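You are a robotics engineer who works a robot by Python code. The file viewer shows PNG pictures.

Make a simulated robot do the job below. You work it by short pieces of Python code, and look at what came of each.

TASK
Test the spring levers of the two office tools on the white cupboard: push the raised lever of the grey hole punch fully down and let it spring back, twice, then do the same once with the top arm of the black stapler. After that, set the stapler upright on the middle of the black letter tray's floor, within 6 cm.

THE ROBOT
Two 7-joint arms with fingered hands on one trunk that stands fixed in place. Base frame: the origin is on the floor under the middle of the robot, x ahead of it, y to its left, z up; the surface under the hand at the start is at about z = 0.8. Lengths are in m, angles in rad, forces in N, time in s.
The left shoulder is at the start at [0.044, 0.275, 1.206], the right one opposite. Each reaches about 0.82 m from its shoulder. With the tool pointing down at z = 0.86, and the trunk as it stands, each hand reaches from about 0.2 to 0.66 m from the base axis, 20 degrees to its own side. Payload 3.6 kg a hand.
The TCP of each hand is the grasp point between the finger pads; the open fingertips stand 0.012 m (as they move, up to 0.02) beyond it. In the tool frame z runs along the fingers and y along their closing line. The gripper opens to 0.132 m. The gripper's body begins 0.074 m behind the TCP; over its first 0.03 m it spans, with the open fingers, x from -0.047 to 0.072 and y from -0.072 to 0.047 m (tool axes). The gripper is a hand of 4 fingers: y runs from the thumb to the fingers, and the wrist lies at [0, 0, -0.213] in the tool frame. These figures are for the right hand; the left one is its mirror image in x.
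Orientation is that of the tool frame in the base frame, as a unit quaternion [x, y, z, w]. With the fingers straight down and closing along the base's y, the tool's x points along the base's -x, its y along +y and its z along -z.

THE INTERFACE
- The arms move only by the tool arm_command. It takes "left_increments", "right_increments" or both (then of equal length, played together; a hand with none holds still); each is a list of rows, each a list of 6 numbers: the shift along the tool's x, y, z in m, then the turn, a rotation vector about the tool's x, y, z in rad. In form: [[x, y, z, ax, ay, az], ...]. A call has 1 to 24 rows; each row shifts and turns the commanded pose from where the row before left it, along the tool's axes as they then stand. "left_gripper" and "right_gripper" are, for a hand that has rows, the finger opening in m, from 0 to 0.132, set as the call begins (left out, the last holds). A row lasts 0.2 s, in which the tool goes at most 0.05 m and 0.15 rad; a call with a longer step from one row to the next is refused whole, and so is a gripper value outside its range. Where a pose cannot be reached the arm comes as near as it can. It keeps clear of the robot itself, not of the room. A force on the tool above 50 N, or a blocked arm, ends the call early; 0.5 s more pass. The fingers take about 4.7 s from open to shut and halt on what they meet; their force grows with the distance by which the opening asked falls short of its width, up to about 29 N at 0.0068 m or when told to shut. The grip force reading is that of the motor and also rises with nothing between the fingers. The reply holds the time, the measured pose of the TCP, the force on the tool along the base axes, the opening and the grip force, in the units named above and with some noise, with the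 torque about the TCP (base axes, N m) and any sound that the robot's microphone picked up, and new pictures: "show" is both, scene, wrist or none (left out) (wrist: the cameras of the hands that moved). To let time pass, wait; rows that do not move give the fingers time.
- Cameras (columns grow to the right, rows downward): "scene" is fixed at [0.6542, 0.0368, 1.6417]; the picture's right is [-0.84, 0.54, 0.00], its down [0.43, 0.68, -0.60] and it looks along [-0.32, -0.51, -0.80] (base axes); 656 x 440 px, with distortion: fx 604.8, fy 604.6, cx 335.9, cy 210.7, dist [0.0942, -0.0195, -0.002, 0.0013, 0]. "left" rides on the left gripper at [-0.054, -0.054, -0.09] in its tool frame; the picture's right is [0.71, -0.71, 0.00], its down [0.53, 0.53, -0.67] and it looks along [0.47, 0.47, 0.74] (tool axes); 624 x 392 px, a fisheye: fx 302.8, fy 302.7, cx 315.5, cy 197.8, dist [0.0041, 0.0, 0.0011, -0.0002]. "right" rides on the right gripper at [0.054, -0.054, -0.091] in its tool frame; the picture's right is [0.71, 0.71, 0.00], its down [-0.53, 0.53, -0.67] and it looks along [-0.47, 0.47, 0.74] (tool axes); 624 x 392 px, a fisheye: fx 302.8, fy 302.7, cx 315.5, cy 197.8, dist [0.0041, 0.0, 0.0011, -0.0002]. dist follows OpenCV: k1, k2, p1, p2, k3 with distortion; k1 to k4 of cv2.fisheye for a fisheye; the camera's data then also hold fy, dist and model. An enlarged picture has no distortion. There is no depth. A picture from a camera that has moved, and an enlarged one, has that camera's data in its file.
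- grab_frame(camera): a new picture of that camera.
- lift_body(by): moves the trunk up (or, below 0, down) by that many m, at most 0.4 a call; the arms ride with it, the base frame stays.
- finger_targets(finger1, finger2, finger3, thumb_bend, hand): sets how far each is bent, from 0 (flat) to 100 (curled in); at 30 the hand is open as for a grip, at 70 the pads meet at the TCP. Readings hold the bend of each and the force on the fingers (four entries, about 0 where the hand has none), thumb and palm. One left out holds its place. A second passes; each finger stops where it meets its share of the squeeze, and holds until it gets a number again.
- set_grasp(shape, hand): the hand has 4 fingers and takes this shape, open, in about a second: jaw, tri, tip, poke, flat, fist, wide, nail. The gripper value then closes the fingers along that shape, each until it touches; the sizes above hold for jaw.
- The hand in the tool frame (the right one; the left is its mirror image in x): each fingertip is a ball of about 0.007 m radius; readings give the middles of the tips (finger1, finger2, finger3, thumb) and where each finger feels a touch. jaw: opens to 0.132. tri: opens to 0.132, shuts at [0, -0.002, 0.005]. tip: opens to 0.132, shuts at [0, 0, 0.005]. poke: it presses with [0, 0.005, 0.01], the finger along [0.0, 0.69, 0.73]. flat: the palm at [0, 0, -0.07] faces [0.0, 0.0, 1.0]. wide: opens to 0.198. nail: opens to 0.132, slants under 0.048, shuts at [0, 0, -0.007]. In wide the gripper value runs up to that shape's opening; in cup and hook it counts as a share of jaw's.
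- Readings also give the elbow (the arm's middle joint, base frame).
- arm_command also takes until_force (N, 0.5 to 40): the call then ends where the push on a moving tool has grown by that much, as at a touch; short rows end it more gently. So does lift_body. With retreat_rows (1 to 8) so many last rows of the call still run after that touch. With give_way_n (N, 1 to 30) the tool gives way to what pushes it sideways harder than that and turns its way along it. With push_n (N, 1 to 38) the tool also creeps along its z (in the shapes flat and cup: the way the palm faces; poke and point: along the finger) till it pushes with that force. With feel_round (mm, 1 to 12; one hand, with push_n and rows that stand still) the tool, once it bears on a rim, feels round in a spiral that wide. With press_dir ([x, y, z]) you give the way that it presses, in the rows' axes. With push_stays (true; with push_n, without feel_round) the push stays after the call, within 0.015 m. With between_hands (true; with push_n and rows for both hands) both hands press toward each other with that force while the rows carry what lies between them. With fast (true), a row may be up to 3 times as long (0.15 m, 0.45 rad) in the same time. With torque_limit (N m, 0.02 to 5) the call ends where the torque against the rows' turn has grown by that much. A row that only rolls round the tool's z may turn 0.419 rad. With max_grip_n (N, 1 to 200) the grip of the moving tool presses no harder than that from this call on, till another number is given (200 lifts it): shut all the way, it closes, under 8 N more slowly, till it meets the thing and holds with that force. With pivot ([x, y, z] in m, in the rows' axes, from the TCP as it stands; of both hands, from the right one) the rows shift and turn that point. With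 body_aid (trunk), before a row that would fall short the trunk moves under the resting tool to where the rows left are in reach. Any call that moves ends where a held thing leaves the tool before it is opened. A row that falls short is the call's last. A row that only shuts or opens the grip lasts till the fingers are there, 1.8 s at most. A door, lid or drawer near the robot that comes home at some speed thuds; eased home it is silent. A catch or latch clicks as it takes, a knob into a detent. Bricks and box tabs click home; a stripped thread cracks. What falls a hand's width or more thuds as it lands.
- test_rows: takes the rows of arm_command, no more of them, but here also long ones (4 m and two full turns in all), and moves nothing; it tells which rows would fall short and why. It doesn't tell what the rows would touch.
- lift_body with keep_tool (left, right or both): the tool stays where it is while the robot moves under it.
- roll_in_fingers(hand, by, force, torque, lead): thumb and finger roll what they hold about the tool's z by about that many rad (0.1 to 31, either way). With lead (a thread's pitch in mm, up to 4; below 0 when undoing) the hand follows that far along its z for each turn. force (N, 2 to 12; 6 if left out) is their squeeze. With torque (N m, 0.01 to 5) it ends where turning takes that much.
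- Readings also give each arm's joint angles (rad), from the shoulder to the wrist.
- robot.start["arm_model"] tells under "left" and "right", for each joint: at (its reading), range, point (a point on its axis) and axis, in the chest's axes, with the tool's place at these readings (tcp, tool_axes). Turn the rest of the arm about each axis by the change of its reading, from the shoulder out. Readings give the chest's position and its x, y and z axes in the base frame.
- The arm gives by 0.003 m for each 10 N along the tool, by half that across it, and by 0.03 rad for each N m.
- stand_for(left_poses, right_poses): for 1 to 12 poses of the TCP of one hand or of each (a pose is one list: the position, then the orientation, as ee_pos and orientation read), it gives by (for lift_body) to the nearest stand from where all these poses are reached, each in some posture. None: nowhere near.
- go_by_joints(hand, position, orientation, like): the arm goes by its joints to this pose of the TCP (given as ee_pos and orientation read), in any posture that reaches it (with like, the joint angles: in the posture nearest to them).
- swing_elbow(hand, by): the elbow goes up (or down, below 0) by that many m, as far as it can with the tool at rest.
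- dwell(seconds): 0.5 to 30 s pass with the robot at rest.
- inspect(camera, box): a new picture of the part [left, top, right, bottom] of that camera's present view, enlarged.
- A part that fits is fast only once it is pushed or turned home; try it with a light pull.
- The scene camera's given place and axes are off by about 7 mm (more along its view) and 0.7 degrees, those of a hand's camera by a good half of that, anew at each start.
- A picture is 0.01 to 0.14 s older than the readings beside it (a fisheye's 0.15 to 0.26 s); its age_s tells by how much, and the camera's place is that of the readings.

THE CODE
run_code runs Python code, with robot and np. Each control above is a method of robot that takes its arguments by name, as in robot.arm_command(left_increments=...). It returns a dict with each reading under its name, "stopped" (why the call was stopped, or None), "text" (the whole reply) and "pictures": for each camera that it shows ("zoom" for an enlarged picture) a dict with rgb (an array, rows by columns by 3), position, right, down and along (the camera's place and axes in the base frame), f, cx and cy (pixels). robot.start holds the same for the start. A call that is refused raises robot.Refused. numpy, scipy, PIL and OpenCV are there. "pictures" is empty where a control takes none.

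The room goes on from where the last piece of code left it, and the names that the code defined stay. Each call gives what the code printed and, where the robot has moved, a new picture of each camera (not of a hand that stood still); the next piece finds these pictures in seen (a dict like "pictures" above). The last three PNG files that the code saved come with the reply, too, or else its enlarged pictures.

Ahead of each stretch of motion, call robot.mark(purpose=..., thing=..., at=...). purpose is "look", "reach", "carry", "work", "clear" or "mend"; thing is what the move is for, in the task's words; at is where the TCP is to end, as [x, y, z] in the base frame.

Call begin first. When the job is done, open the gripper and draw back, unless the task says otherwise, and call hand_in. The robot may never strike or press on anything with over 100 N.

Request:
begin()

```text
The code runs in /workdir/runs/start0.
time_s: 0.0
left_ee_pos: [0.4162, -0.0386, 1.1479]
left_orientation: [-0.001, 1.0, 0.0, -0.001]
left_wrist_force: [-0.6, 0.0, -0.9]
left_moment: [0.02, 0.0, -0.03]
left_width: 0.132
left_gripper_force: 0.0
left_shape: jaw
left_bend: [30.0, 30.0, 30.0, 30.0]
left_finger forces: [0.0, 0.1, 0.0, 0.0, 0.1, 0.0]
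left_fingertips: [[-0.0729, -0.0003, 0.005], [0.0004, 0.0728, 0.005], [0.073, 0.0001, 0.0052], [0.0001, -0.0728, 0.005]]
left_joint angles: [1.904, 0.363, -1.178, 1.309, -1.285, 1.742, -0.182]
left_elbow: [0.3388, 0.2344, 1.3074]
right_ee_pos: [0.3888, -0.4415, 1.0452]
right_orientation: [-0.001, 1.0, 0.0, -0.001]
right_wrist_force: [-0.2, -0.1, 0.1]
right_moment: [-0.04, -0.03, -0.03]
right_width: 0.1319
right_gripper_force: 0.1
right_shape: jaw
right_bend: [30.0, 30.0, 30.0, 30.0]
right_finger forces: [0.1, 0.0, 0.0, 0.0, 0.0, 0.1]
right_fingertips: [[0.0717, 0.0, 0.0048], [-0.0007, 0.0723, 0.0045], [-0.0719, 0.0, 0.0058], [-0.0004, -0.0727, 0.0055]]
right_joint angles: [0.695, 1.464, -0.377, 1.915, -1.503, 1.827, 2.175]
right_elbow: [0.1437, -0.574, 1.1854]
trunk travel left (down, up): [-0.457, 0.219]
chest position: [0.0045, -0.0002, 1.1798]
chest axes: [[0.9998, 0.0004, -0.02], [-0.0004, 1.0, 0.0001], [0.02, -0.0001, 0.9998]]
at 0 s; pictures: scene, right, left
```

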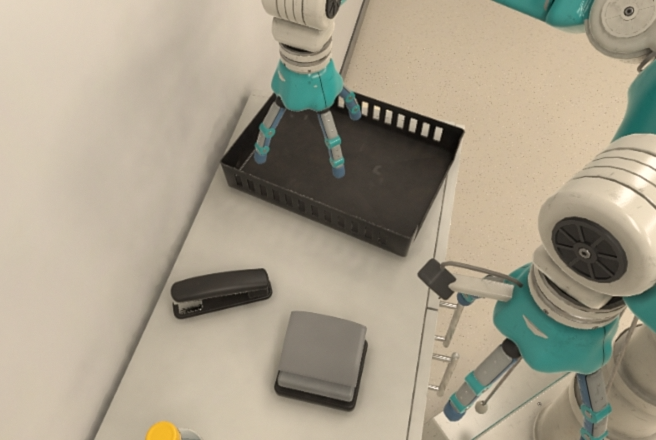

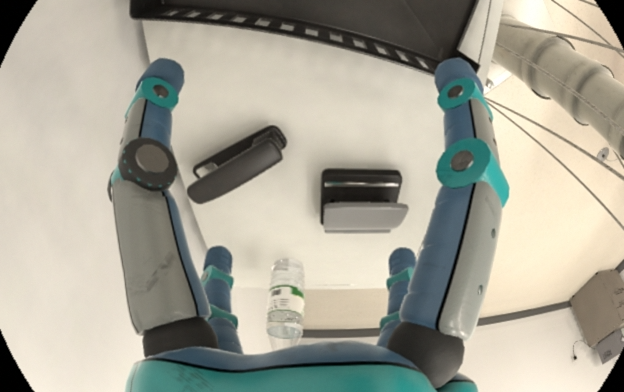

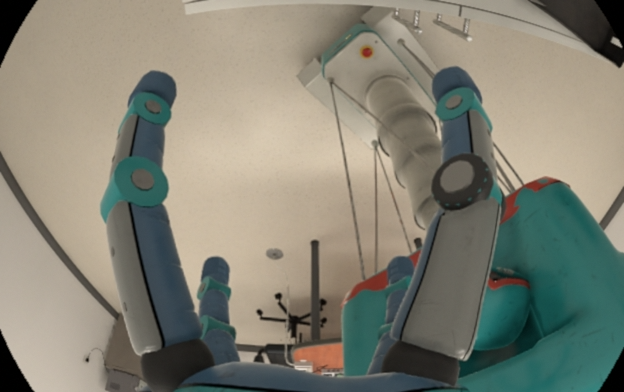

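```python
import numpy as np, cv2
from PIL import Image
S=robot.start
print(S.keys())
for k,p in S['pictures'].items():
    print(k,{a:(b if a!='rgb' else b.shape) for a,b in p.items()})
print(S['arm_model'])
z1=robot.inspect(camera='scene',box=[150,240,290,340])
z2=robot.inspect(camera='scene',box=[245,295,405,420])
z3=robot.inspect(camera='right',box=[170,100,430,260])
print(z1['text'])
for z in (z1,z2,z3):
    print({a:(b if a!='rgb' else b.shape) for a,b in z['pictures']['zoom'].items()})
```

```text
dict_keys(['stopped', 'text', 'time_s', 'left_ee_pos', 'left_orientation', 'left_wrist_force', 'left_moment', 'left_width', 'left_gripper_force', 'left_shape', 'left_bend', 'left_finger forces', 'left_fingertips', 'left_joint angles', 'left_elbow', 'right_ee_pos', 'right_orientation', 'right_wrist_force', 'right_moment', 'right_width', 'right_gripper_force', 'right_shape', 'right_bend', 'right_finger forces', 'right_fingertips', 'right_joint angles', 'right_elbow', 'trunk travel left (down, up)', 'chest position', 'chest axes', 'pictures', 'arm_model'])
scene {'position': array([0.6542, 0.0368, 1.6417]), 'right': array([-0.8435,  0.5372,  0.    ]), 'down': array([ 0.4299,  0.675 , -0.5996]), 'along': array([-0.3221, -0.5058, -0.8003]), 'f': 604.8, 'cx': 335.9, 'cy': 210.7, 'fy': 604.6, 'dist': array([ 0.0942, -0.0195, -0.002 ,  0.0013,  0.    ]), 'model': 'radial', 'age_s': 0.042, 'rgb': (440, 656, 3)}
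right {'position': array([ 0.3338, -0.4961,  1.1355]), 'right': array([-7.084e-01,  7.058e-01,  7.000e-04]), 'down': array([0.5248, 0.5261, 0.6692]), 'along': array([ 0.4719,  0.4745, -0.7432]), 'f': 302.8, 'cx': 315.5, 'cy': 197.8, 'fy': 302.7, 'dist': array([ 0.0041,  0.    ,  0.0011, -0.0002]), 'model': 'fisheye', 'age_s': 0.196, 'rgb': (392, 624, 3)}
left {'position': array([ 0.4718, -0.0939,  1.2398]), 'right': array([-7.061e-01, -7.081e-01, -3.000e-04]), 'down': array([-0.5268,  0.525 ,  0.6686]), 'along': array([-0.4732,  0.4722, -0.7437]), 'f': 302.8, 'cx': 315.5, 'cy': 197.8, 'fy': 302.7, 'dist': array([ 0.0041,  0.    ,  0.0011, -0.0002]), 'model': 'fisheye', 'age_s': 0.201, 'rgb': (392, 624, 3)}
{'left': {'at': [1.9045, 0.3625, -1.17827, 1.30935, -1.28456, 1.74149, -0.18151], 'range': [[-1.15192, 2.96706], [-0.40143, 2.56563], [-2.56563, 2.56563], [0.03491, 2.51327], [-2.86234, 2.86234], [-2.00713, 2.00713], [-3.00197, 3.00197]], 'point': [[0.019, 0.2147, 0.0015], [0.038, 0.2748, 0.027], [0.1262, 0.2713, 0.058], [0.33, 0.2343, 0.1331], [0.3732, 0.1514, 0.1577], [0.4076, -0.0384, 0.1917], [0.4087, -0.0384, 0.1367]], 'axis': [[0.0002, -0.9554, -0.2955], [-0.3284, -0.2792, 0.9024], [-0.9427, 0.037, -0.3316], [0.326, -0.1092, -0.939], [-0.1752, 0.9691, -0.1735], [0.9832, 0.1812, 0.0197], [-0.02, 0.0, 0.9998]], 'slides': [False, False, False, False, False, False, False], 'tcp': [0.4118, -0.0384, -0.0211], 'tool_axes': [[-0.9998, -0.0007, -0.02], [-0.0007, 1.0, 0.0], [0.02, 0.0, -0.9998]]}, 'right': {'at': [0.69516, 1.46503, -0.37612, 1.91428, -1.50238, 1.82701, 2.17468], 'range': [[-1.15192, 2.96706], [-0.40143, 2.56563], [-2.56563, 2.56563], [0.03491, 2.51327], [-2.86234, 2.86234], [-2.00713, 2.00713], [-3.00197, 3.00197]], 'point': [[0.019, -0.2145, 0.0015], [0.0319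, -0.2812, 0.006], [0.0555, -0.3717, 0.0043], [0.1379, -0.576, 0.0086], [0.2268, -0.5496, 0.0356], [0.3817, -0.4419, 0.0883], [0.3828, -0.4419, 0.0333]], 'axis': [[-0.0002, -0.9553, 0.2956], [-0.7675, -0.1893, -0.6125], [0.2528, -0.9673, -0.0178], [-0.266, -0.0872, 0.96], [0.7907, 0.5499, 0.269], [-0.5683, 0.8228, -0.0116], [0.0199, -0.0003, -0.9998]], 'slides': [False, False, False, False, False, False, False], 'tcp': [0.3859, -0.4419, -0.1246], 'tool_axes': [[-0.9998, -0.0006, -0.0199], [-0.0006, 1.0, -0.0003], [0.0199, -0.0003, -0.9998]]}}
4.45 times; it has an f, cx and cy of its own
{'position': array([0.6542, 0.0368, 1.6417]), 'right': array([-0.8435,  0.5372,  0.    ]), 'down': array([ 0.4299,  0.675 , -0.5996]), 'along': array([-0.3221, -0.5058, -0.8003]), 'f': 2691.9, 'cx': 840.5, 'cy': -130.1, 'age_s': 0.042, 'rgb': (444, 656, 3)}
{'position': array([0.6542, 0.0368, 1.6417]), 'right': array([-0.8435,  0.5372,  0.    ]), 'down': array([ 0.4299,  0.675 , -0.5996]), 'along': array([-0.3221, -0.5058, -0.8003]), 'f': 2174.5, 'cx': 367.1, 'cy': -302.5, 'age_s': 0.042, 'rgb': (444, 656, 3)}
{'position': array([ 0.3338, -0.4961,  1.1355]), 'right': array([-7.084e-01,  7.058e-01,  7.000e-04]), 'down': array([0.5248, 0.5261, 0.6692]), 'along': array([ 0.4719,  0.4745, -0.7432]), 'f': 654.2, 'cx': 354.1, 'cy': 357.0, 'age_s': 0.196, 'rgb': (624, 624, 3)}
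at 0 s; pictures: 002_zoom.png, 003_zoom.png, 004_zoom.png
```

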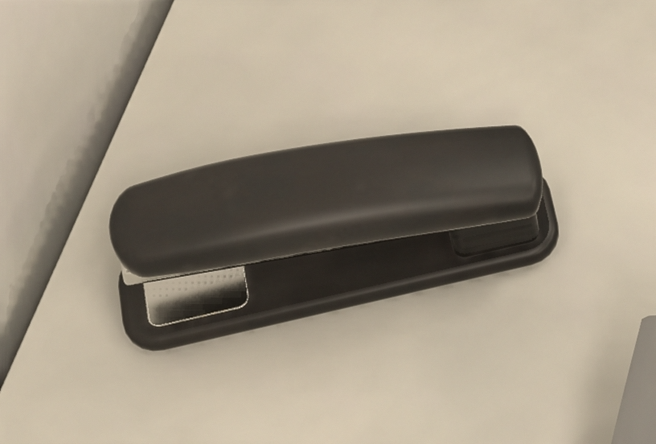

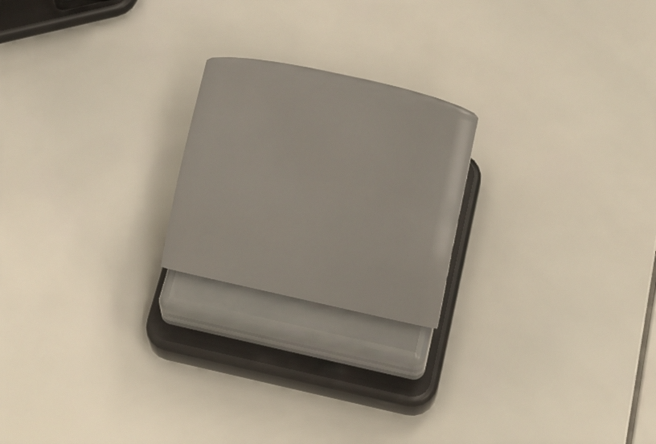

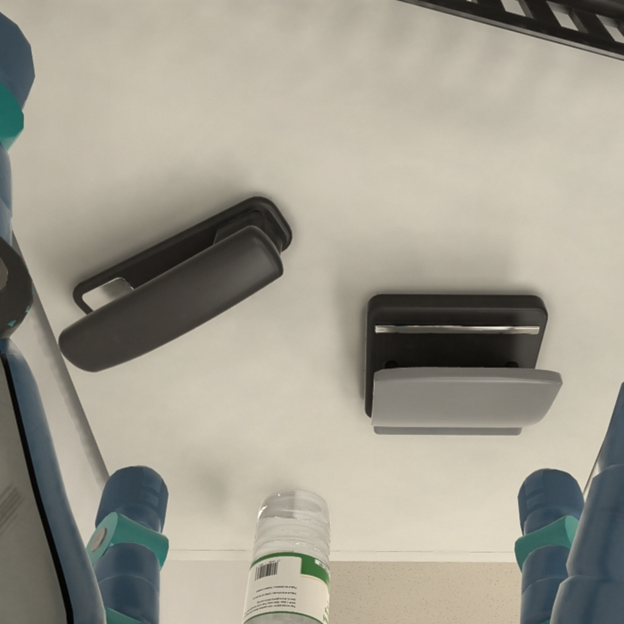

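```python
Z1=z1['pictures']['zoom'];Z2=z2['pictures']['zoom'];Z3=z3['pictures']['zoom']
Z4=robot.inspect(camera='right',box=[305,155,425,245])['pictures']['zoom']
Z5=robot.inspect(camera='right',box=[178,115,298,215])['pictures']['zoom']
Z6=robot.inspect(camera='scene',box=[205,70,485,270])['pictures']['zoom']
for z in (Z4,Z5,Z6):
    print({a:(b if a!='rgb' else b.shape) for a,b in z.items()})
```

```text
{'position': array([ 0.3338, -0.4961,  1.1355]), 'right': array([-7.084e-01,  7.058e-01,  7.000e-04]), 'down': array([0.5248, 0.5261, 0.6692]), 'along': array([ 0.4719,  0.4745, -0.7432]), 'f': 1500.2, 'cx': 52.1, 'cy': 300.1, 'age_s': 0.196, 'rgb': (624, 624, 3)}
{'position': array([ 0.3338, -0.4961,  1.1355]), 'right': array([-7.084e-01,  7.058e-01,  7.000e-04]), 'down': array([0.5248, 0.5261, 0.6692]), 'along': array([ 0.4719,  0.4745, -0.7432]), 'f': 1408.0, 'cx': 705.6, 'cy': 481.3, 'age_s': 0.196, 'rgb': (624, 624, 3)}
{'position': array([0.6542, 0.0368, 1.6417]), 'right': array([-0.8435,  0.5372,  0.    ]), 'down': array([ 0.4299,  0.675 , -0.5996]), 'along': array([-0.3221, -0.5058, -0.8003]), 'f': 1347.6, 'cx': 308.2, 'cy': 311.5, 'age_s': 0.042, 'rgb': (444, 656, 3)}
at 0 s; pictures: 005_zoom.png, 006_zoom.png, 007_zoom.png
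```

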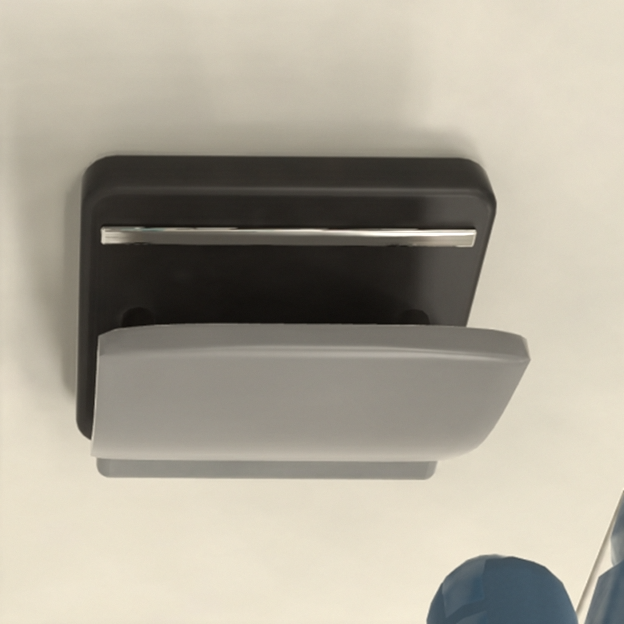

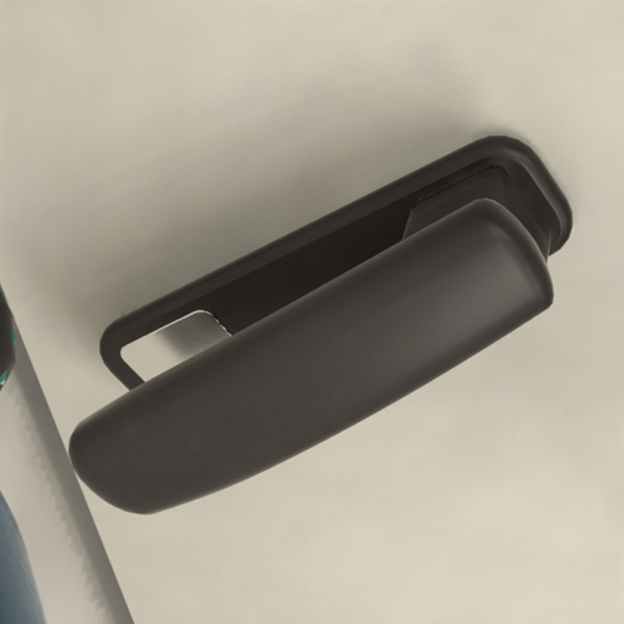

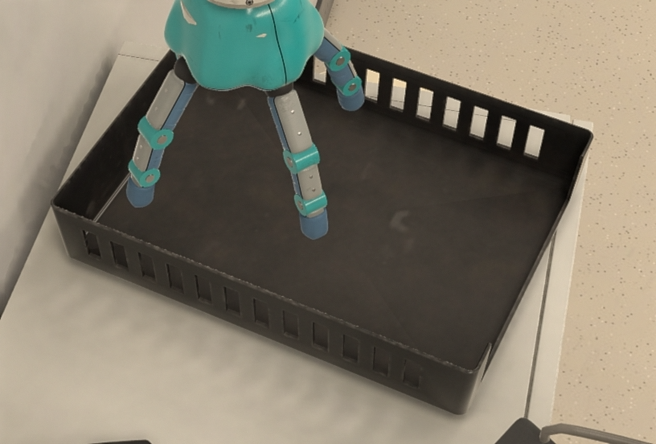

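```python
def ray(P,u,v):
    if 'model' in P:
        K=np.array([[P['f'],0,P['cx']],[0,P['fy'],P['cy']],[0,0,1.]])
        pt=np.array([[[u,v]]],float)
        if P['model']=='fisheye': x,y=cv2.fisheye.undistortPoints(pt,K,np.array(P['dist'],float))[0,0]
        else: x,y=cv2.undistortPoints(pt,K,np.array(P['dist'],float))[0,0]
    else:
        x=(u-P['cx'])/P['f'];y=(v-P['cy'])/P['f']
    d=np.array(P['along'])+x*np.array(P['right'])+y*np.array(P['down'])
    return np.array(P['position']),d/np.linalg.norm(d)
def onz(P,u,v,z):
    o,d=ray(P,u,v);return o+d*(z-o[2])/d[2]
def tri(*obs):
    A=np.zeros((3,3));b=np.zeros(3);R=[]
    for P,u,v in obs:
        o,d=ray(P,u,v);M=np.eye(3)-np.outer(d,d);A+=M;b+=M@o;R.append((o,M))
    x=np.linalg.solve(A,b)
    return x,[round(float(np.linalg.norm(M@(x-o))),4) for o,M in R]
def proj(P,X):
    X=np.array(X,float)-P['position'];c=np.array([X@P['right'],X@P['down'],X@P['along']])
    if 'model' in P:
        K=np.array([[P['f'],0,P['cx']],[0,P['fy'],P['cy']],[0,0,1.]])
        if P['model']=='fisheye': return cv2.fisheye.projectPoints(c.reshape(1,1,3),np.zeros(3),np.zeros(3),K,np.array(P['dist'],float))[0][0,0]
        return cv2.projectPoints(c.reshape(1,1,3),np.zeros(3),np.zeros(3),K,np.array(P['dist'],float))[0][0,0]
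    return np.array([P['cx']+P['f']*c[0]/c[2],P['cy']+P['f']*c[1]/c[2]])
np.set_printoptions(precision=4,suppress=True)
print('lever tip L',tri((Z2,207,59),(Z4,99,350)))
print('lever tip R',tri((Z2,478,118),(Z4,529,350)))
print('lever hinge L',tri((Z2,161,267),(Z4,90,456)))
print('lever hinge R',tri((Z2,437,329),(Z4,447,460)))
print('base front R',tri((Z2,478,163),(Z4,492,195)))
print('stapler rear base corner near scene',tri((Z1,556,240),(Z5,568,235)))
print('stapler rear top far',tri((Z1,520,127),(Z5,487,205)))
print('stapler rear top near',tri((Z1,538,207),(Z5,552,298)))
print('stapler nose',tri((Z1,110,225),(Z5,88,485)))
for z in (0.79,0.8,0.81):
    print(z)
    print(' punch base scene',onz(Z2,150,352,z),onz(Z2,432,417,z))
    print(' punch base right',onz(Z4,88,155,z),onz(Z4,480,158,z))
    print(' stapler base scene',onz(Z1,135,353,z),onz(Z1,558,255,z))
    print(' stapler base right',onz(Z5,100,325,z),onz(Z5,515,128,z))
    print(' tray bottom', onz(Z6,70,257,z),onz(Z6,462,414,z))
SC=S['pictures']['scene'];RC=S['pictures']['right']
from scipy.spatial.transform import Rotation as Rot
for h in ('left','right'):
    R=Rot.from_quat(S[h+'_orientation']).as_matrix()
    for t in S[h+'_fingertips']:
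        X=np.array(S[h+'_ee_pos'])+R@np.array(t)
        print(h,X,proj(SC,X),proj(Z6,X),proj(RC,X) if h=='right' else '')
```

```text
lever tip L (array([ 0.4948, -0.3229,  0.8907]), [0.0027, 0.0027])
lever tip R (array([ 0.4234, -0.2497,  0.8883]), [0.0012, 0.0012])
lever hinge L (array([ 0.5458, -0.2723,  0.8581]), [0.003, 0.003])
lever hinge R (array([ 0.4744, -0.199 ,  0.8574]), [0.0009, 0.0009])
base front R (array([ 0.4187, -0.2526,  0.8378]), [0.001, 0.001])
stapler rear base corner near scene (array([ 0.493 , -0.3891,  0.8366]), [0.0036, 0.0036])
stapler rear top far (array([ 0.4869, -0.4177,  0.8639]), [0.005, 0.005])
stapler rear top near (array([ 0.4964, -0.3897,  0.861 ]), [0.0042, 0.0042])
stapler nose (array([ 0.6174, -0.4437,  0.8762]), [0.0094, 0.0094])
0.79
 punch base scene [ 0.56   -0.2726  0.79  ] [ 0.4793 -0.1904  0.79  ]
 punch base right [ 0.5067 -0.3077  0.79  ] [ 0.4281 -0.2279  0.79  ]
 stapler base scene [ 0.6318 -0.4561  0.79  ] [ 0.4888 -0.4107  0.79  ]
 stapler base right [ 0.6373 -0.4486  0.79  ] [ 0.4992 -0.4025  0.79  ]
 tray bottom [ 0.4453 -0.6525  0.79  ] [ 0.2659 -0.359   0.79  ]
0.8
 punch base scene [ 0.5611 -0.2689  0.8   ] [ 0.4814 -0.1877  0.8   ]
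 punch base right [ 0.5016 -0.3132  0.8   ] [ 0.4254 -0.2357  0.8   ]
 stapler base scene [ 0.6321 -0.4503  0.8   ] [ 0.4907 -0.4055  0.8   ]
 stapler base right [ 0.6285 -0.4499  0.8   ] [ 0.4944 -0.4052  0.8   ]
 tray bottom [ 0.4477 -0.6444  0.8   ] [ 0.2704 -0.3544  0.8   ]
0.81
 punch base scene [ 0.5622 -0.2653  0.81  ] [ 0.4835 -0.1851  0.81  ]
 punch base right [ 0.4966 -0.3186  0.81  ] [ 0.4227 -0.2434  0.81  ]
 stapler base scene [ 0.6323 -0.4445  0.81  ] [ 0.4927 -0.4002  0.81  ]
 stapler base right [ 0.6197 -0.4513  0.81  ] [ 0.4896 -0.4079  0.81  ]
 tray bottom [ 0.4502 -0.6363  0.81  ] [ 0.275  -0.3497  0.81  ]
left [ 0.4891 -0.0388  1.1428] [459.4378 431.9962] [579.2074 798.105 ] 
left [0.4156 0.0342 1.1429] [596.7847 464.2256] [872.3295 861.358 ] 
left [ 0.3432 -0.0386  1.1428] [590.5142 341.7246] [864.2355 598.4914] 
left [ 0.4162 -0.1114  1.1429] [469.9047 317.5642] [604.5116 548.1984] 
right [ 0.3171 -0.4416  1.0405] [355.8348 132.4122] [352.4866 137.4462] [463.0231  69.5406]
right [ 0.3893 -0.3692  1.0407] [340.0574 189.1067] [317.4585 263.3878] [408.0373 257.6971]
right [ 0.4607 -0.4414  1.0393] [263.7795 176.2396] [147.7217 234.8568] [221.1143 254.7716]
right [ 0.3893 -0.5142  1.0397] [283.8605 121.1554] [192.5539 112.6074] [163.7226  68.4457]
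at 0 s; pictures: none, as the robot has not moved
```

```python
F1=robot.inspect(camera='scene',box=[240,95,380,195])['pictures']['zoom']
F2=robot.inspect(camera='scene',box=[410,275,540,435])['pictures']['zoom']
F3=robot.inspect(camera='scene',box=[520,330,656,440])['pictures']['zoom']
tips={}
for h in ('left','right'):
    R=Rot.from_quat(S[h+'_orientation']).as_matrix()
    for i,t in enumerate(S[h+'_fingertips']):
        X=np.array(S[h+'_ee_pos'])+R@np.array(t);tips[h,i]=X
        print(h,i,proj(F1,X),proj(F2,X),proj(F3,X))
print(F1['f'],F2['f'],F3['f'])
```

```text
left 0 [ 985.3561 1487.1433] [283.6937 434.0865] [-179.4738  415.8925]
left 1 [1571.8613 1613.7057] [652.9458 513.7677] [357.7862 531.8282]
left 2 [1555.6661 1087.7383] [642.7496 182.6291] [342.9508  50.0231]
left 3 [1035.9871  987.1076] [315.57   119.2739] [-133.094   -42.1583]
right 0 [531.7126 165.2374] [  -1.9113 -398.1592] [-595.0277 -795.0212]
right 1 [461.6253 417.2327] [ -46.0369 -239.508 ] [-659.2302 -564.1843]
right 2 [122.0004 360.1453] [-259.8579 -275.4491] [-970.3388 -616.4784]
right 3 [211.7049 115.5377] [-203.3818 -429.4492] [-888.1663 -840.5479]
2696.4 1697.6 2470.0
at 0 s; pictures: 008_zoom.png, 009_zoom.png, 010_zoom.png
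```

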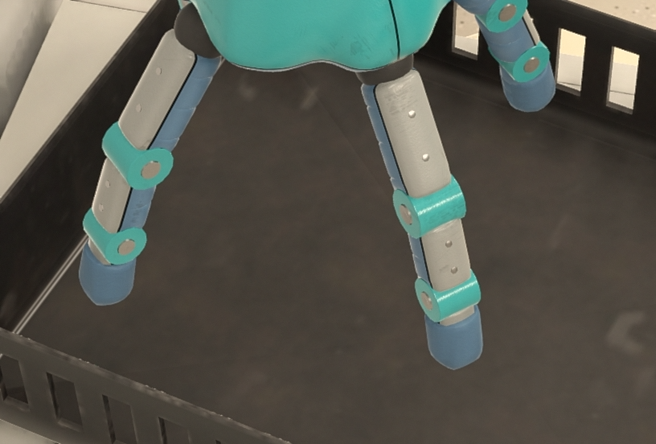

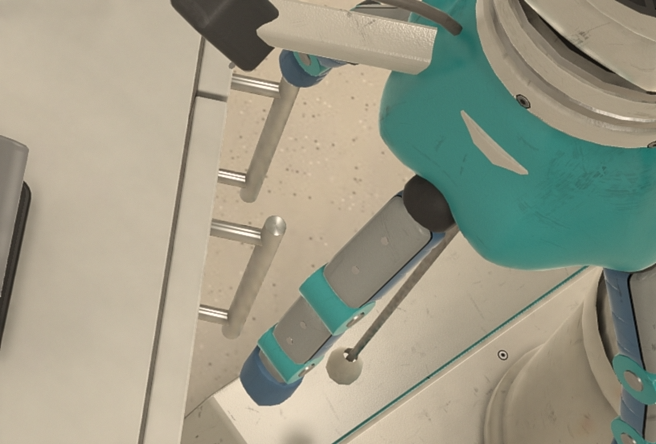

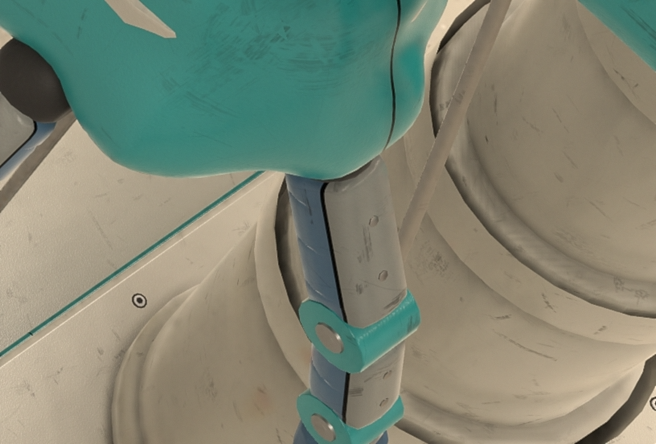

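```python
im=RC['rgb']
big=cv2.resize(im,None,fx=2,fy=2,interpolation=cv2.INTER_CUBIC)
tiles=[]
for i in range(4):
    u,v=proj(RC,tips['right',i]);u0,v0=int(u)-35,int(v)-35
    t=cv2.resize(im[v0:v0+70,u0:u0+70],None,fx=6,fy=6,interpolation=cv2.INTER_CUBIC).copy()
    c=(int((u-u0+.5)*6),int((v-v0+.5)*6))
    r=0.007/np.linalg.norm(tips['right',i]-RC['position'])*302.8*6
    cv2.circle(t,c,int(r),(255,0,0),1);cv2.circle(t,c,2,(255,0,0),-1)
    print(i,u0,v0,c,r)
    tiles.append(t)
Image.fromarray(np.vstack([np.hstack(tiles[:2]),np.hstack(tiles[2:])])).save('t.png')
Image.fromarray(big).save('big.png')
Image.fromarray(cv2.resize(SC['rgb'],None,fx=2,fy=2,interpolation=cv2.INTER_CUBIC)).save('big2.png')
```

```text
0 428 34 (213, 216) 114.85073882696437
1 373 222 (213, 217) 75.76363966139238
2 186 219 (213, 217) 75.51781714517392
3 128 33 (217, 215) 113.34478187239407
at 0 s; pictures: t.png, big.png, big2.png
```

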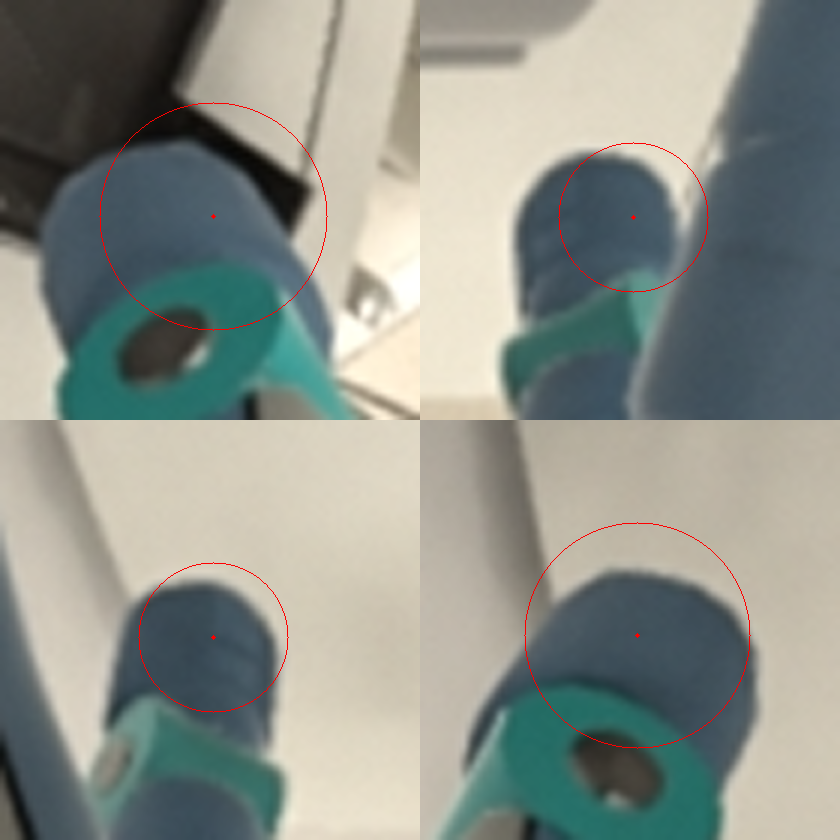

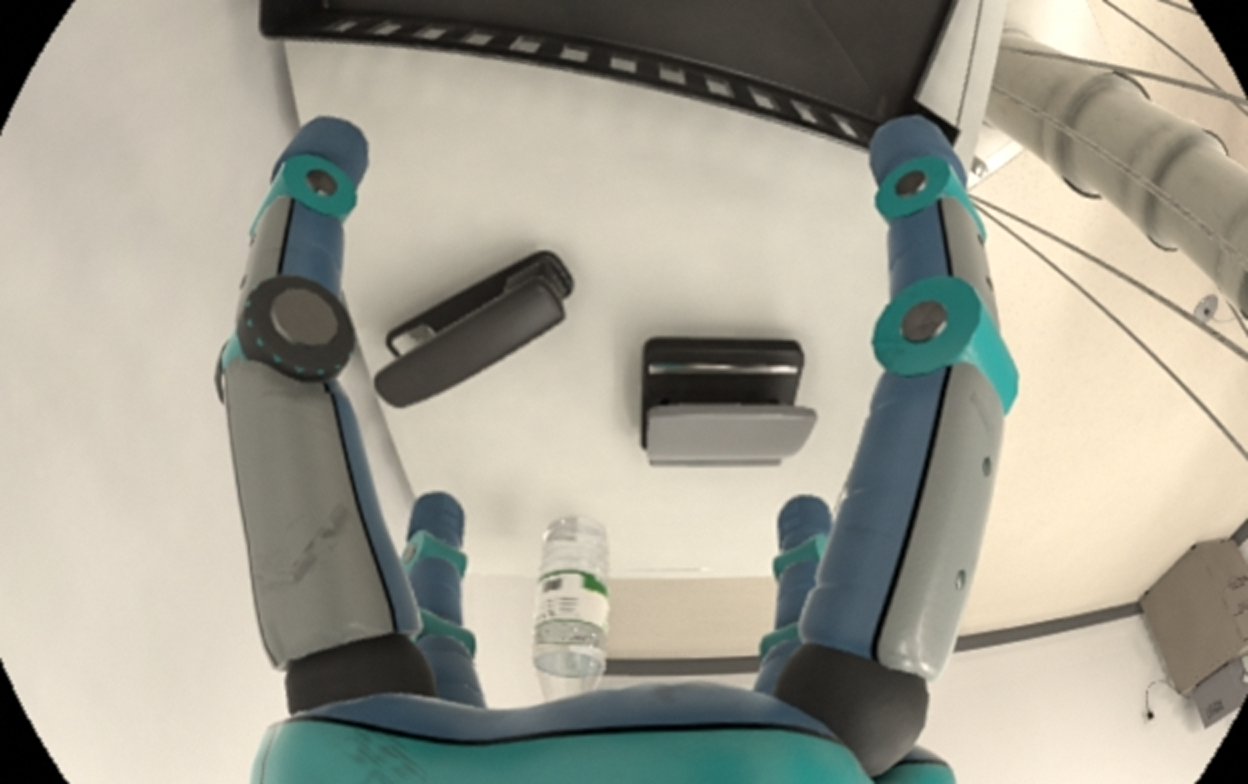

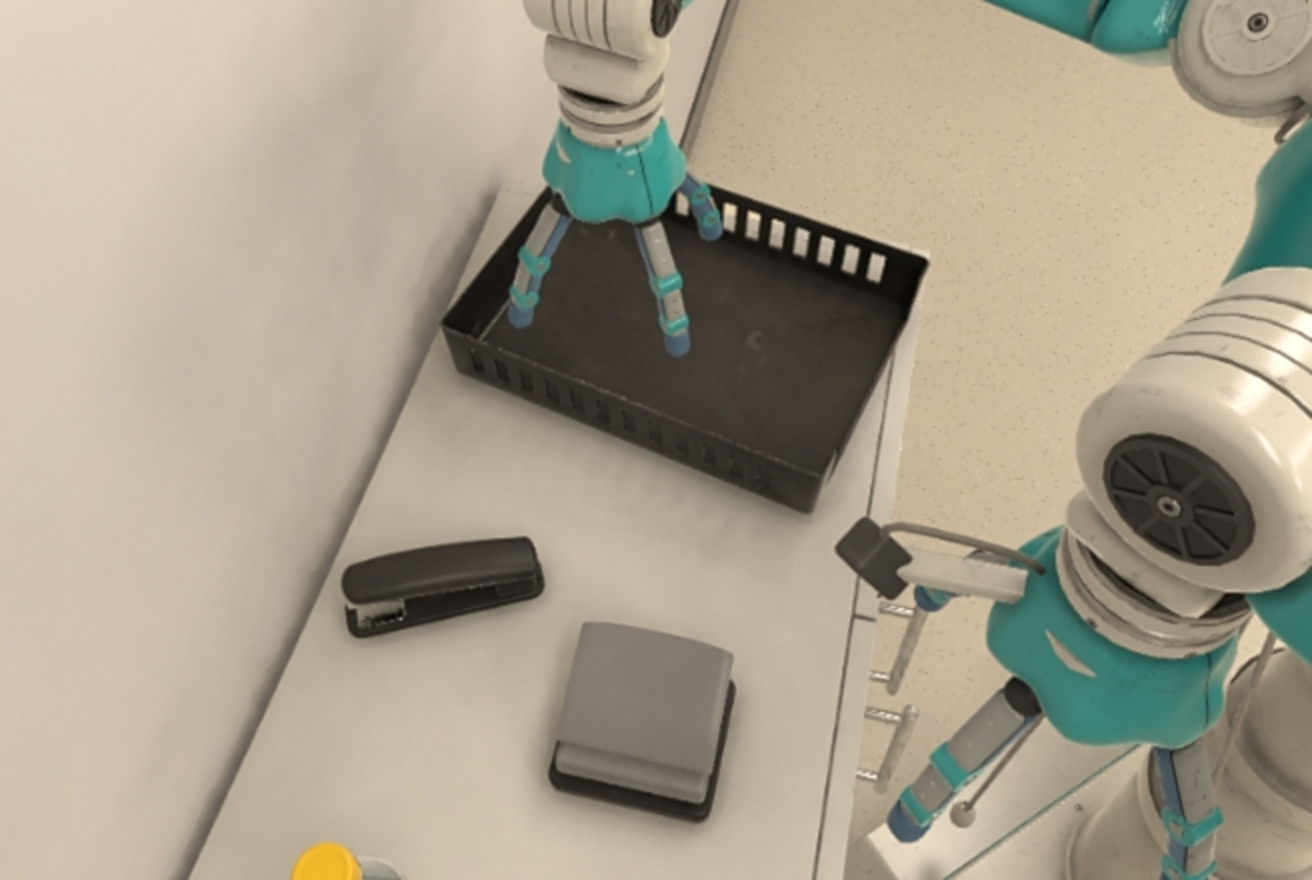

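```python
from scipy.optimize import least_squares
def corr(P,c):
    Q=dict(P);A=np.array([P['right'],P['down'],P['along']]).T
    Q['position']=np.array(P['position'])+A@c[:3]
    B=A@Rot.from_rotvec(c[3:6]).as_matrix()
    Q['right'],Q['down'],Q['along']=B.T
    return Q
def isscene(P): return np.linalg.norm(np.array(P['position'])-SC['position'])<1e-3
known=[(F1,529,87,('right',0)),(F1,455,343,('right',1)),(F1,106,280,('right',2)),(F2,266,382,('left',0)),(F2,300,67,('left',3)),
 (RC,455,77.2,('right',0)),(RC,401.7,259.8,('right',1)),(RC,218.5,258.2,('right',2)),(RC,163.8,77.5,('right',3))]
shared={'tipL':[(Z2,207,59),(Z4,99,357)],'tipR':[(Z2,478,119),(Z4,530,361)],'hinL':[(Z2,161,267),(Z4,90,456)],'hinR':[(Z2,437,329),(Z4,447,460)],
 'traycornerTop':[(Z6,52,205),(RC,130.5,17)]}
def res(x):
    cs,cr,n=x[:6],x[6:12],x[12:14];r=[]
    C=lambda P: corr(P,cs if isscene(P) else cr)
    for P,u,v,k in known:
        X=tips[k].copy();c=np.array(S[k[0]+'_ee_pos']);rad=X-c;rad[2]=0;X=X+rad/np.linalg.norm(rad)*n[0]+[0,0,n[1]]
        o,d=ray(C(P),u,v);r+=list(np.cross(X-o,d)/0.001)
    for k,ob in shared.items():
        X,_=tri(*[(C(P),u,v) for P,u,v in ob])
        for P,u,v in ob:
            o,d=ray(C(P),u,v);r+=list(np.cross(X-o,d)/0.001)
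    r+=list(cs[:3]/[.006,.006,.01])+list(cs[3:]/0.012)+list(cr[:3]/.003)+list(cr[3:]/.006)+list(n/0.002)
    return np.array(r)
sol=least_squares(res,np.zeros(14));x=sol.x;print(x,sol.cost)
cs,cr=x[:6],x[6:12]
C=lambda P: corr(P,cs if isscene(P) else cr)
T=lambda *ob: tri(*[(C(P),u,v) for P,u,v in ob])
for k,ob in shared.items(): print(k,T(*ob))
print('base front R',T((Z2,478,163),(Z4,492,195)))
print('stapler rear base corner near scene',T((Z1,556,240),(Z5,568,235)))
print('stapler rear top far',T((Z1,520,127),(Z5,487,205)))
print('stapler rear top near',T((Z1,538,207),(Z5,552,298)))
print('stapler nose',T((Z1,110,225),(Z5,88,485)))
for z in (0.79,0.8,0.81):
    print(z)
    print(' punch base scene',onz(C(Z2),150,352,z),onz(C(Z2),432,417,z))
    print(' punch base right',onz(C(Z4),88,155,z),onz(C(Z4),480,158,z))
    print(' stapler base scene',onz(C(Z1),135,353,z),onz(C(Z1),558,255,z))
    print(' stapler base right',onz(C(Z5),100,325,z),onz(C(Z5),515,128,z))
    print(' tray bottom', onz(C(Z6),70,257,z),onz(C(Z6),462,414,z))
for z in (0.86,0.87,0.88):
    print('tray top',onz(C(Z6),52,205,z),onz(C(Z6),474,372,z),onz(C(Z6),593,132,z))
print('cupboard back edge',onz(C(SC),251,94,.8),onz(C(SC),96,438,.8))
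print('cupboard front edge',onz(C(SC),463,130,.8),onz(C(SC),424,438,.8))
print('bottle base',onz(C(RC),287,272,.8),[onz(C(SC),163,436,z) for z in (1.0,1.02,1.04)])
```

```text
[ 0.0016  0.006   0.0027 -0.0211  0.0023 -0.0097  0.0017 -0.002  -0.0046
  0.0015  0.0023 -0.0008  0.0011 -0.0004] 6.146168678619472
tipL (array([ 0.5021, -0.3072,  0.8722]), [0.0003, 0.0003])
tipR (array([ 0.4274, -0.2312,  0.8723]), [0.0001, 0.0001])
hinL (array([ 0.5533, -0.256 ,  0.8393]), [0.0003, 0.0003])
hinR (array([ 0.4786, -0.1808,  0.8402]), [0.0006, 0.0006])
traycornerTop (array([ 0.4653, -0.6105,  0.8617]), [0.0001, 0.0001])
base front R (array([ 0.421 , -0.2355,  0.8155]), [0.0003, 0.0003])
stapler rear base corner near scene (array([ 0.5003, -0.3778,  0.8081]), [0.0001, 0.0001])
stapler rear top far (array([ 0.4945, -0.408 ,  0.8354]), [0.0008, 0.0008])
stapler rear top near (array([ 0.5041, -0.3781,  0.8346]), [0.0004, 0.0004])
stapler nose (array([ 0.6288, -0.4349,  0.8541]), [0.0012, 0.0012])
0.79
 punch base scene [ 0.5678 -0.2465  0.79  ] [ 0.4875 -0.1664  0.79  ]
 punch base right [ 0.502  -0.3085  0.79  ] [ 0.4229 -0.2283  0.79  ]
 stapler base scene [ 0.6397 -0.4248  0.79  ] [ 0.4991 -0.3814  0.79  ]
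 stapler base right [ 0.6334 -0.4498  0.79  ] [ 0.4947 -0.4037  0.79  ]
 tray bottom [ 0.4592 -0.6146  0.79  ] [ 0.2801 -0.332   0.79  ]
0.8
 punch base scene [ 0.5688 -0.2431  0.8   ] [ 0.4895 -0.164   0.8   ]
 punch base right [ 0.497  -0.3139  0.8   ] [ 0.4202 -0.2361  0.8   ]
 stapler base scene [ 0.6399 -0.4193  0.8   ] [ 0.501  -0.3764  0.8   ]
 stapler base right [ 0.6246 -0.4512  0.8   ] [ 0.4899 -0.4064  0.8   ]
 tray bottom [ 0.4615 -0.6068  0.8   ] [ 0.2845 -0.3276  0.8   ]
0.81
 punch base scene [ 0.5698 -0.2397  0.81  ] [ 0.4915 -0.1615  0.81  ]
 punch base right [ 0.492  -0.3194  0.81  ] [ 0.4175 -0.2439  0.81  ]
 stapler base scene [ 0.6401 -0.4138  0.81  ] [ 0.5028 -0.3714  0.81  ]
 stapler base right [ 0.6159 -0.4526  0.81  ] [ 0.4852 -0.4092  0.81  ]
 tray bottom [ 0.4638 -0.5991  0.81  ] [ 0.2889 -0.3232  0.81  ]
tray top [ 0.4648 -0.612   0.86  ] [ 0.2842 -0.3242  0.86  ] [ 0.0717 -0.4565  0.86  ]
tray top [ 0.4673 -0.6036  0.87  ] [ 0.289  -0.3195  0.87  ] [ 0.0792 -0.4501  0.87  ]
tray top [ 0.4697 -0.5952  0.88  ] [ 0.2938 -0.3148  0.88  ] [ 0.0867 -0.4437  0.88  ]
cupboard back edge [ 0.3225 -0.7894  0.8   ] [ 0.7937 -0.3185  0.8   ]
cupboard front edge [ 0.0299 -0.4957  0.8   ] [ 0.4289 -0.0876  0.8   ]
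bottle base [ 0.7212 -0.1822  0.8   ] [array([ 0.7043, -0.1985,  1.    ]), array([ 0.7028, -0.191 ,  1.02  ]), array([ 0.7012, -0.1835,  1.04  ])]
at 0 s; pictures: none, as the robot has not moved
```

```python
for u in (295,305,315,325):
    print(u,T((Z2,345,74),(Z4,u,336)))
print('housing',T((Z2,166,308),(Z4,99,476)),T((Z2,424,366),(Z4,432,478)))
def Rdown(psi,lean=0,toward=0):
    p=np.radians(psi);R=np.array([[-np.sin(p),np.cos(p),0],[np.cos(p),np.sin(p),0],[0,0,-1.]]).T
    t=np.radians(toward);ax=np.cross([0,0,1.],[np.cos(t),np.sin(t),0])
    return Rot.from_rotvec(ax*np.radians(lean)).as_matrix()@R
def pose(r,h='right'): return np.array(r[h+'_ee_pos']),Rot.from_quat(r[h+'_orientation']).as_matrix()
def to_rows(p,R,poses):
    rows=[]
    for q,Q in poses:
        rows.append([float(a) for a in np.r_[R.T@(q-p),Rot.from_matrix(R.T@Q).as_rotvec()]]);p,R=q,Q
    return rows
def bez(ctrl,R0,R1,n,ease=True,rot_span=(0,1)):
    ctrl=np.array(ctrl,float);ts=np.linspace(0,1,400);pts=[]
    for t in ts:
        c=ctrl.copy()
        while len(c)>1:c=c[:-1]*(1-t)+c[1:]*t
        pts.append(c[0])
    pts=np.array(pts);L=np.r_[0,np.cumsum(np.linalg.norm(np.diff(pts,axis=0),axis=1))];L/=L[-1]
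    w=Rot.from_matrix(R0.T@R1).as_rotvec();out=[]
    for i in range(1,n+1):
        s=i/n
        if ease:s=0.3*s+0.7*(3*s*s-2*s**3)
        a=np.clip((s-rot_span[0])/(rot_span[1]-rot_span[0]),0,1)
        out.append((np.array([np.interp(s,L,pts[:,k]) for k in range(3)]),R0@Rot.from_rotvec(w*a).as_matrix()))
    return out
def rep(r):
    print('t',r['time_s'],'stop',r['stopped'],'pos',r['right_ee_pos'],'F',r['right_wrist_force'],'M',r['right_moment'],'w',r['right_width'],'g',r['right_gripper_force'],'ff',r['right_finger forces'],'bend',r['right_bend'],{k:v for k,v in r.items() if 'sound' in k or 'mean' in k})
p0,R0=pose(S)
up=np.array([-0.7098,-0.7043,0]) # hinge -> lever tip
tipmid=np.array([0.4648,-0.2692,0.872])
PP=tipmid-0.018*up
RP=Rdown(117)
hov=np.r_[PP[:2],0.915]
rows=to_rows(p0,R0,bez([p0,np.r_[PP[:2],1.0],hov],R0,RP,20))
print(hov,robot.test_rows(right_increments=rows)['text'])
q=lambda R:list(Rot.from_matrix(R).as_quat())
print(robot.stand_for(right_poses=[[*hov]+q(RP),[hov[0],hov[1],.845]+q(RP),[0.607,-0.428,0.85]+q(Rdown(117,12,162)),[0.564,-0.413,0.83]+q(RP),[0.27,-0.535,0.835]+q(RP),[0.27,-0.535,0.835]+q(Rdown(77))])['text'])
```

```text
295 (array([ 0.4621, -0.2759,  0.8704]), [0.0024, 0.0024])
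305 (array([ 0.4611, -0.2751,  0.8708]), [0.0012, 0.0012])
315 (array([ 0.4602, -0.2743,  0.8712]), [0.0, 0.0])
325 (array([ 0.4593, -0.2736,  0.8716]), [0.0012, 0.0012])
housing (array([ 0.5599, -0.2434,  0.8349]), [0.0009, 0.0009]) (array([ 0.489 , -0.1727,  0.8358]), [0.0002, 0.0002])
[ 0.4776 -0.2565  0.915 ] every row is in reach
right fingertips at the last pose, as now bent (base frame): [[0.414, -0.29, 0.911], [0.445, -0.193, 0.912], [0.542, -0.225, 0.912], [0.511, -0.322, 0.912]]
by: -0.2
at 0 s; pictures: scene
```

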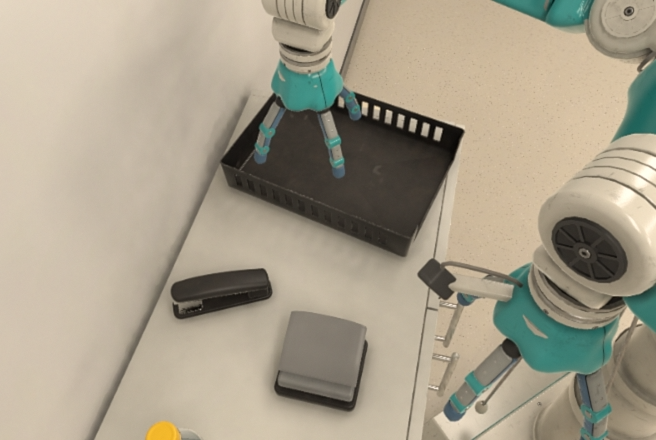

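```python
cands={'punch low':([hov[0],hov[1],.84],RP),'st press12':([0.607,-0.428,0.835],Rdown(117,12,162)),'st press0':([0.607,-0.428,0.835],RP),'st grasp':([0.564,-0.413,0.83],RP),'tray117':([0.27,-0.535,0.835],RP),'tray77':([0.27,-0.535,0.835],Rdown(77))}
for k,(p,R) in cands.items():
    print(k,robot.stand_for(right_poses=[list(map(float,p))+q(R)])['text'].replace('\n',' '),'|',robot.test_rows(right_increments=to_rows(p0,R0,[(hov,RP),(np.array(p),R)]))['text'].split('right fingertips')[0])
```

```text
punch low by: 0.0 | every row is in reach

st press12 by: -0.2 | every row is in reach

st press0 by: -0.2 | every row is in reach

st grasp by: -0.2 | every row is in reach

tray117 by: 0.0 | every row is in reach

tray77 by: 0.0 | every row is in reach
at 0 s; pictures: scene
```

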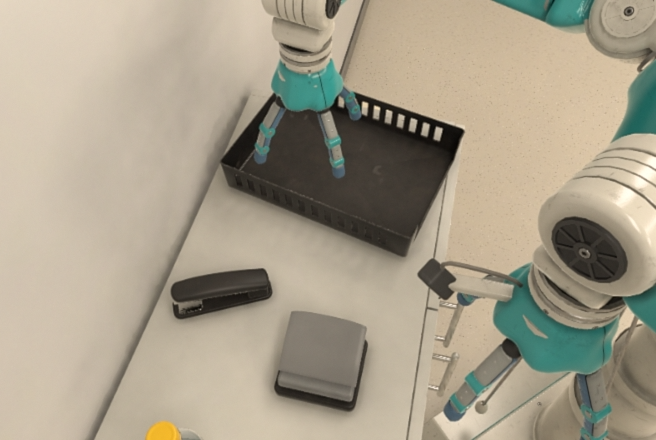

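```python
hov=np.r_[PP[:2],0.905]
robot.mark(purpose='reach',thing='raised lever of the grey hole punch',at=[float(a) for a in hov])
rows=to_rows(p0,R0,bez([p0,np.r_[PP[:2],1.0],hov],R0,RP,21))
r=robot.arm_command(right_increments=rows,right_gripper=0.0,show='both')
print(r['text'])
H1=r['pictures']['right']
A1=robot.inspect(camera='scene',box=[235,260,425,420])['pictures']['zoom']
```

```text
time_s: 5.5
left_ee_pos: [0.416, -0.0384, 1.1479]
left_orientation: [-0.001, 1.0, 0.0, -0.001]
left_wrist_force: [-0.3, -0.9, 0.1]
left_moment: [-0.01, 0.01, -0.04]
left_width: 0.132
left_gripper_force: 0.0
left_shape: jaw
left_bend: [30.0, 30.0, 30.0, 30.0]
left_finger forces: [0.1, 0.0, 0.1, 0.1, 0.0, 0.0]
left_fingertips: [[-0.0729, -0.0003, 0.005], [0.0004, 0.0728, 0.005], [0.073, 0.0001, 0.0052], [0.0001, -0.0728, 0.005]]
left_joint angles: [1.902, 0.363, -1.18, 1.312, -1.285, 1.74, -0.18]
left_elbow: [0.3375, 0.2334, 1.3085]
right_ee_pos: [0.4763, -0.2563, 0.9064]
right_orientation: [-0.231, 0.973, -0.001, 0.0]
right_wrist_force: [0.4, 0.5, 0.1]
right_moment: [0.0, -0.03, 0.03]
right_width: 0.0001
right_gripper_force: 3.2
right_shape: jaw
right_bend: [68.0, 68.0, 68.0, 70.0]
right_finger forces: [0.0, 0.0, 0.0, 0.1, 0.0, 0.0]
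right_fingertips: [[0.0069, 0.0, 0.0076], [0.0001, 0.0082, 0.008], [-0.0071, 0.0002, 0.0072], [0.0002, -0.0073, 0.0068]]
right_joint angles: [1.011, 0.899, -0.935, 1.695, -1.834, 1.642, 2.016]
right_elbow: [0.2781, -0.4657, 1.111]
right joints allow a turn about the tool's z of: [1.047, -5.061]
trunk travel left (down, up): [-0.457, 0.219]
chest position: [0.0051, -0.0002, 1.1803]
chest axes: [[0.9998, 0.0002, -0.0197], [-0.0002, 1.0, 0.0], [0.0197, 0.0, 0.9998]]
at 5 s; pictures: scene, right, 028_zoom.png
```

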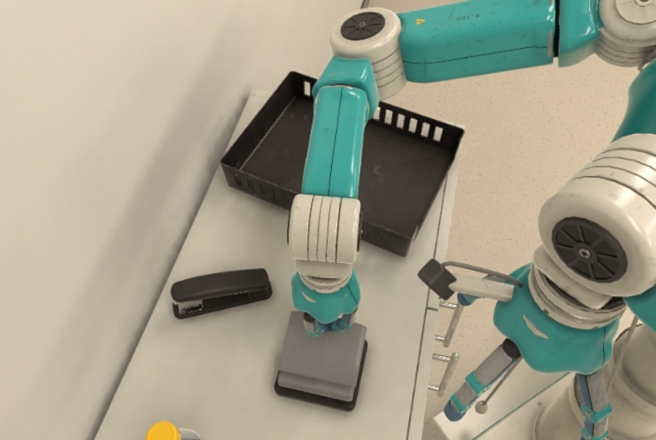

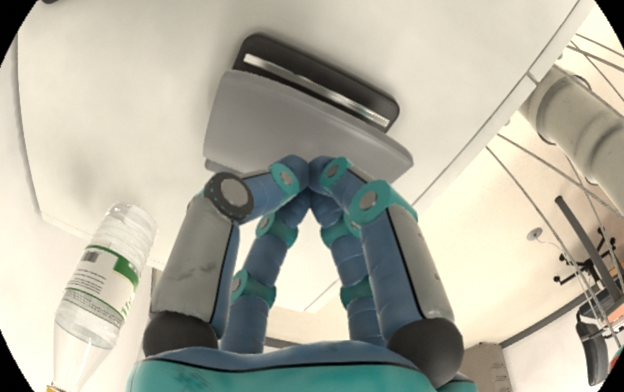

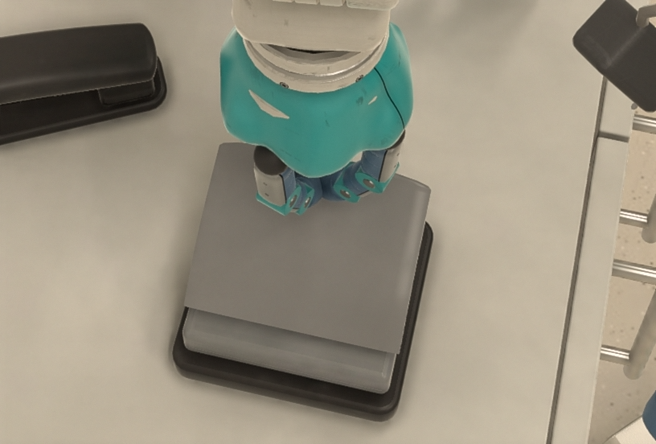

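```python
H1=seen['right']
def overlay(P,pts,name,k=2):
    im=cv2.resize(P['rgb'],None,fx=k,fy=k,interpolation=cv2.INTER_CUBIC).copy()
    for X in pts:
        u,v=proj(C(P),X);cv2.circle(im,(int((u+.5)*k),int((v+.5)*k)),3,(255,0,0),-1)
    Image.fromarray(im).save(name)
pts=[T(*shared[k])[0] for k in ('tipL','tipR','hinL','hinR')]+[[0.497,-0.3139,0.8],[0.4202,-0.2361,0.8],[PP[0],PP[1],0.869]]
overlay(H1,pts,'o.png')
Z7=robot.inspect(camera='scene',box=[205,55,485,270])['pictures']['zoom']
Image.fromarray(Z7['rgb']).save('z7.png')
```

```text
at 5 s; pictures: o.png, z7.png
```

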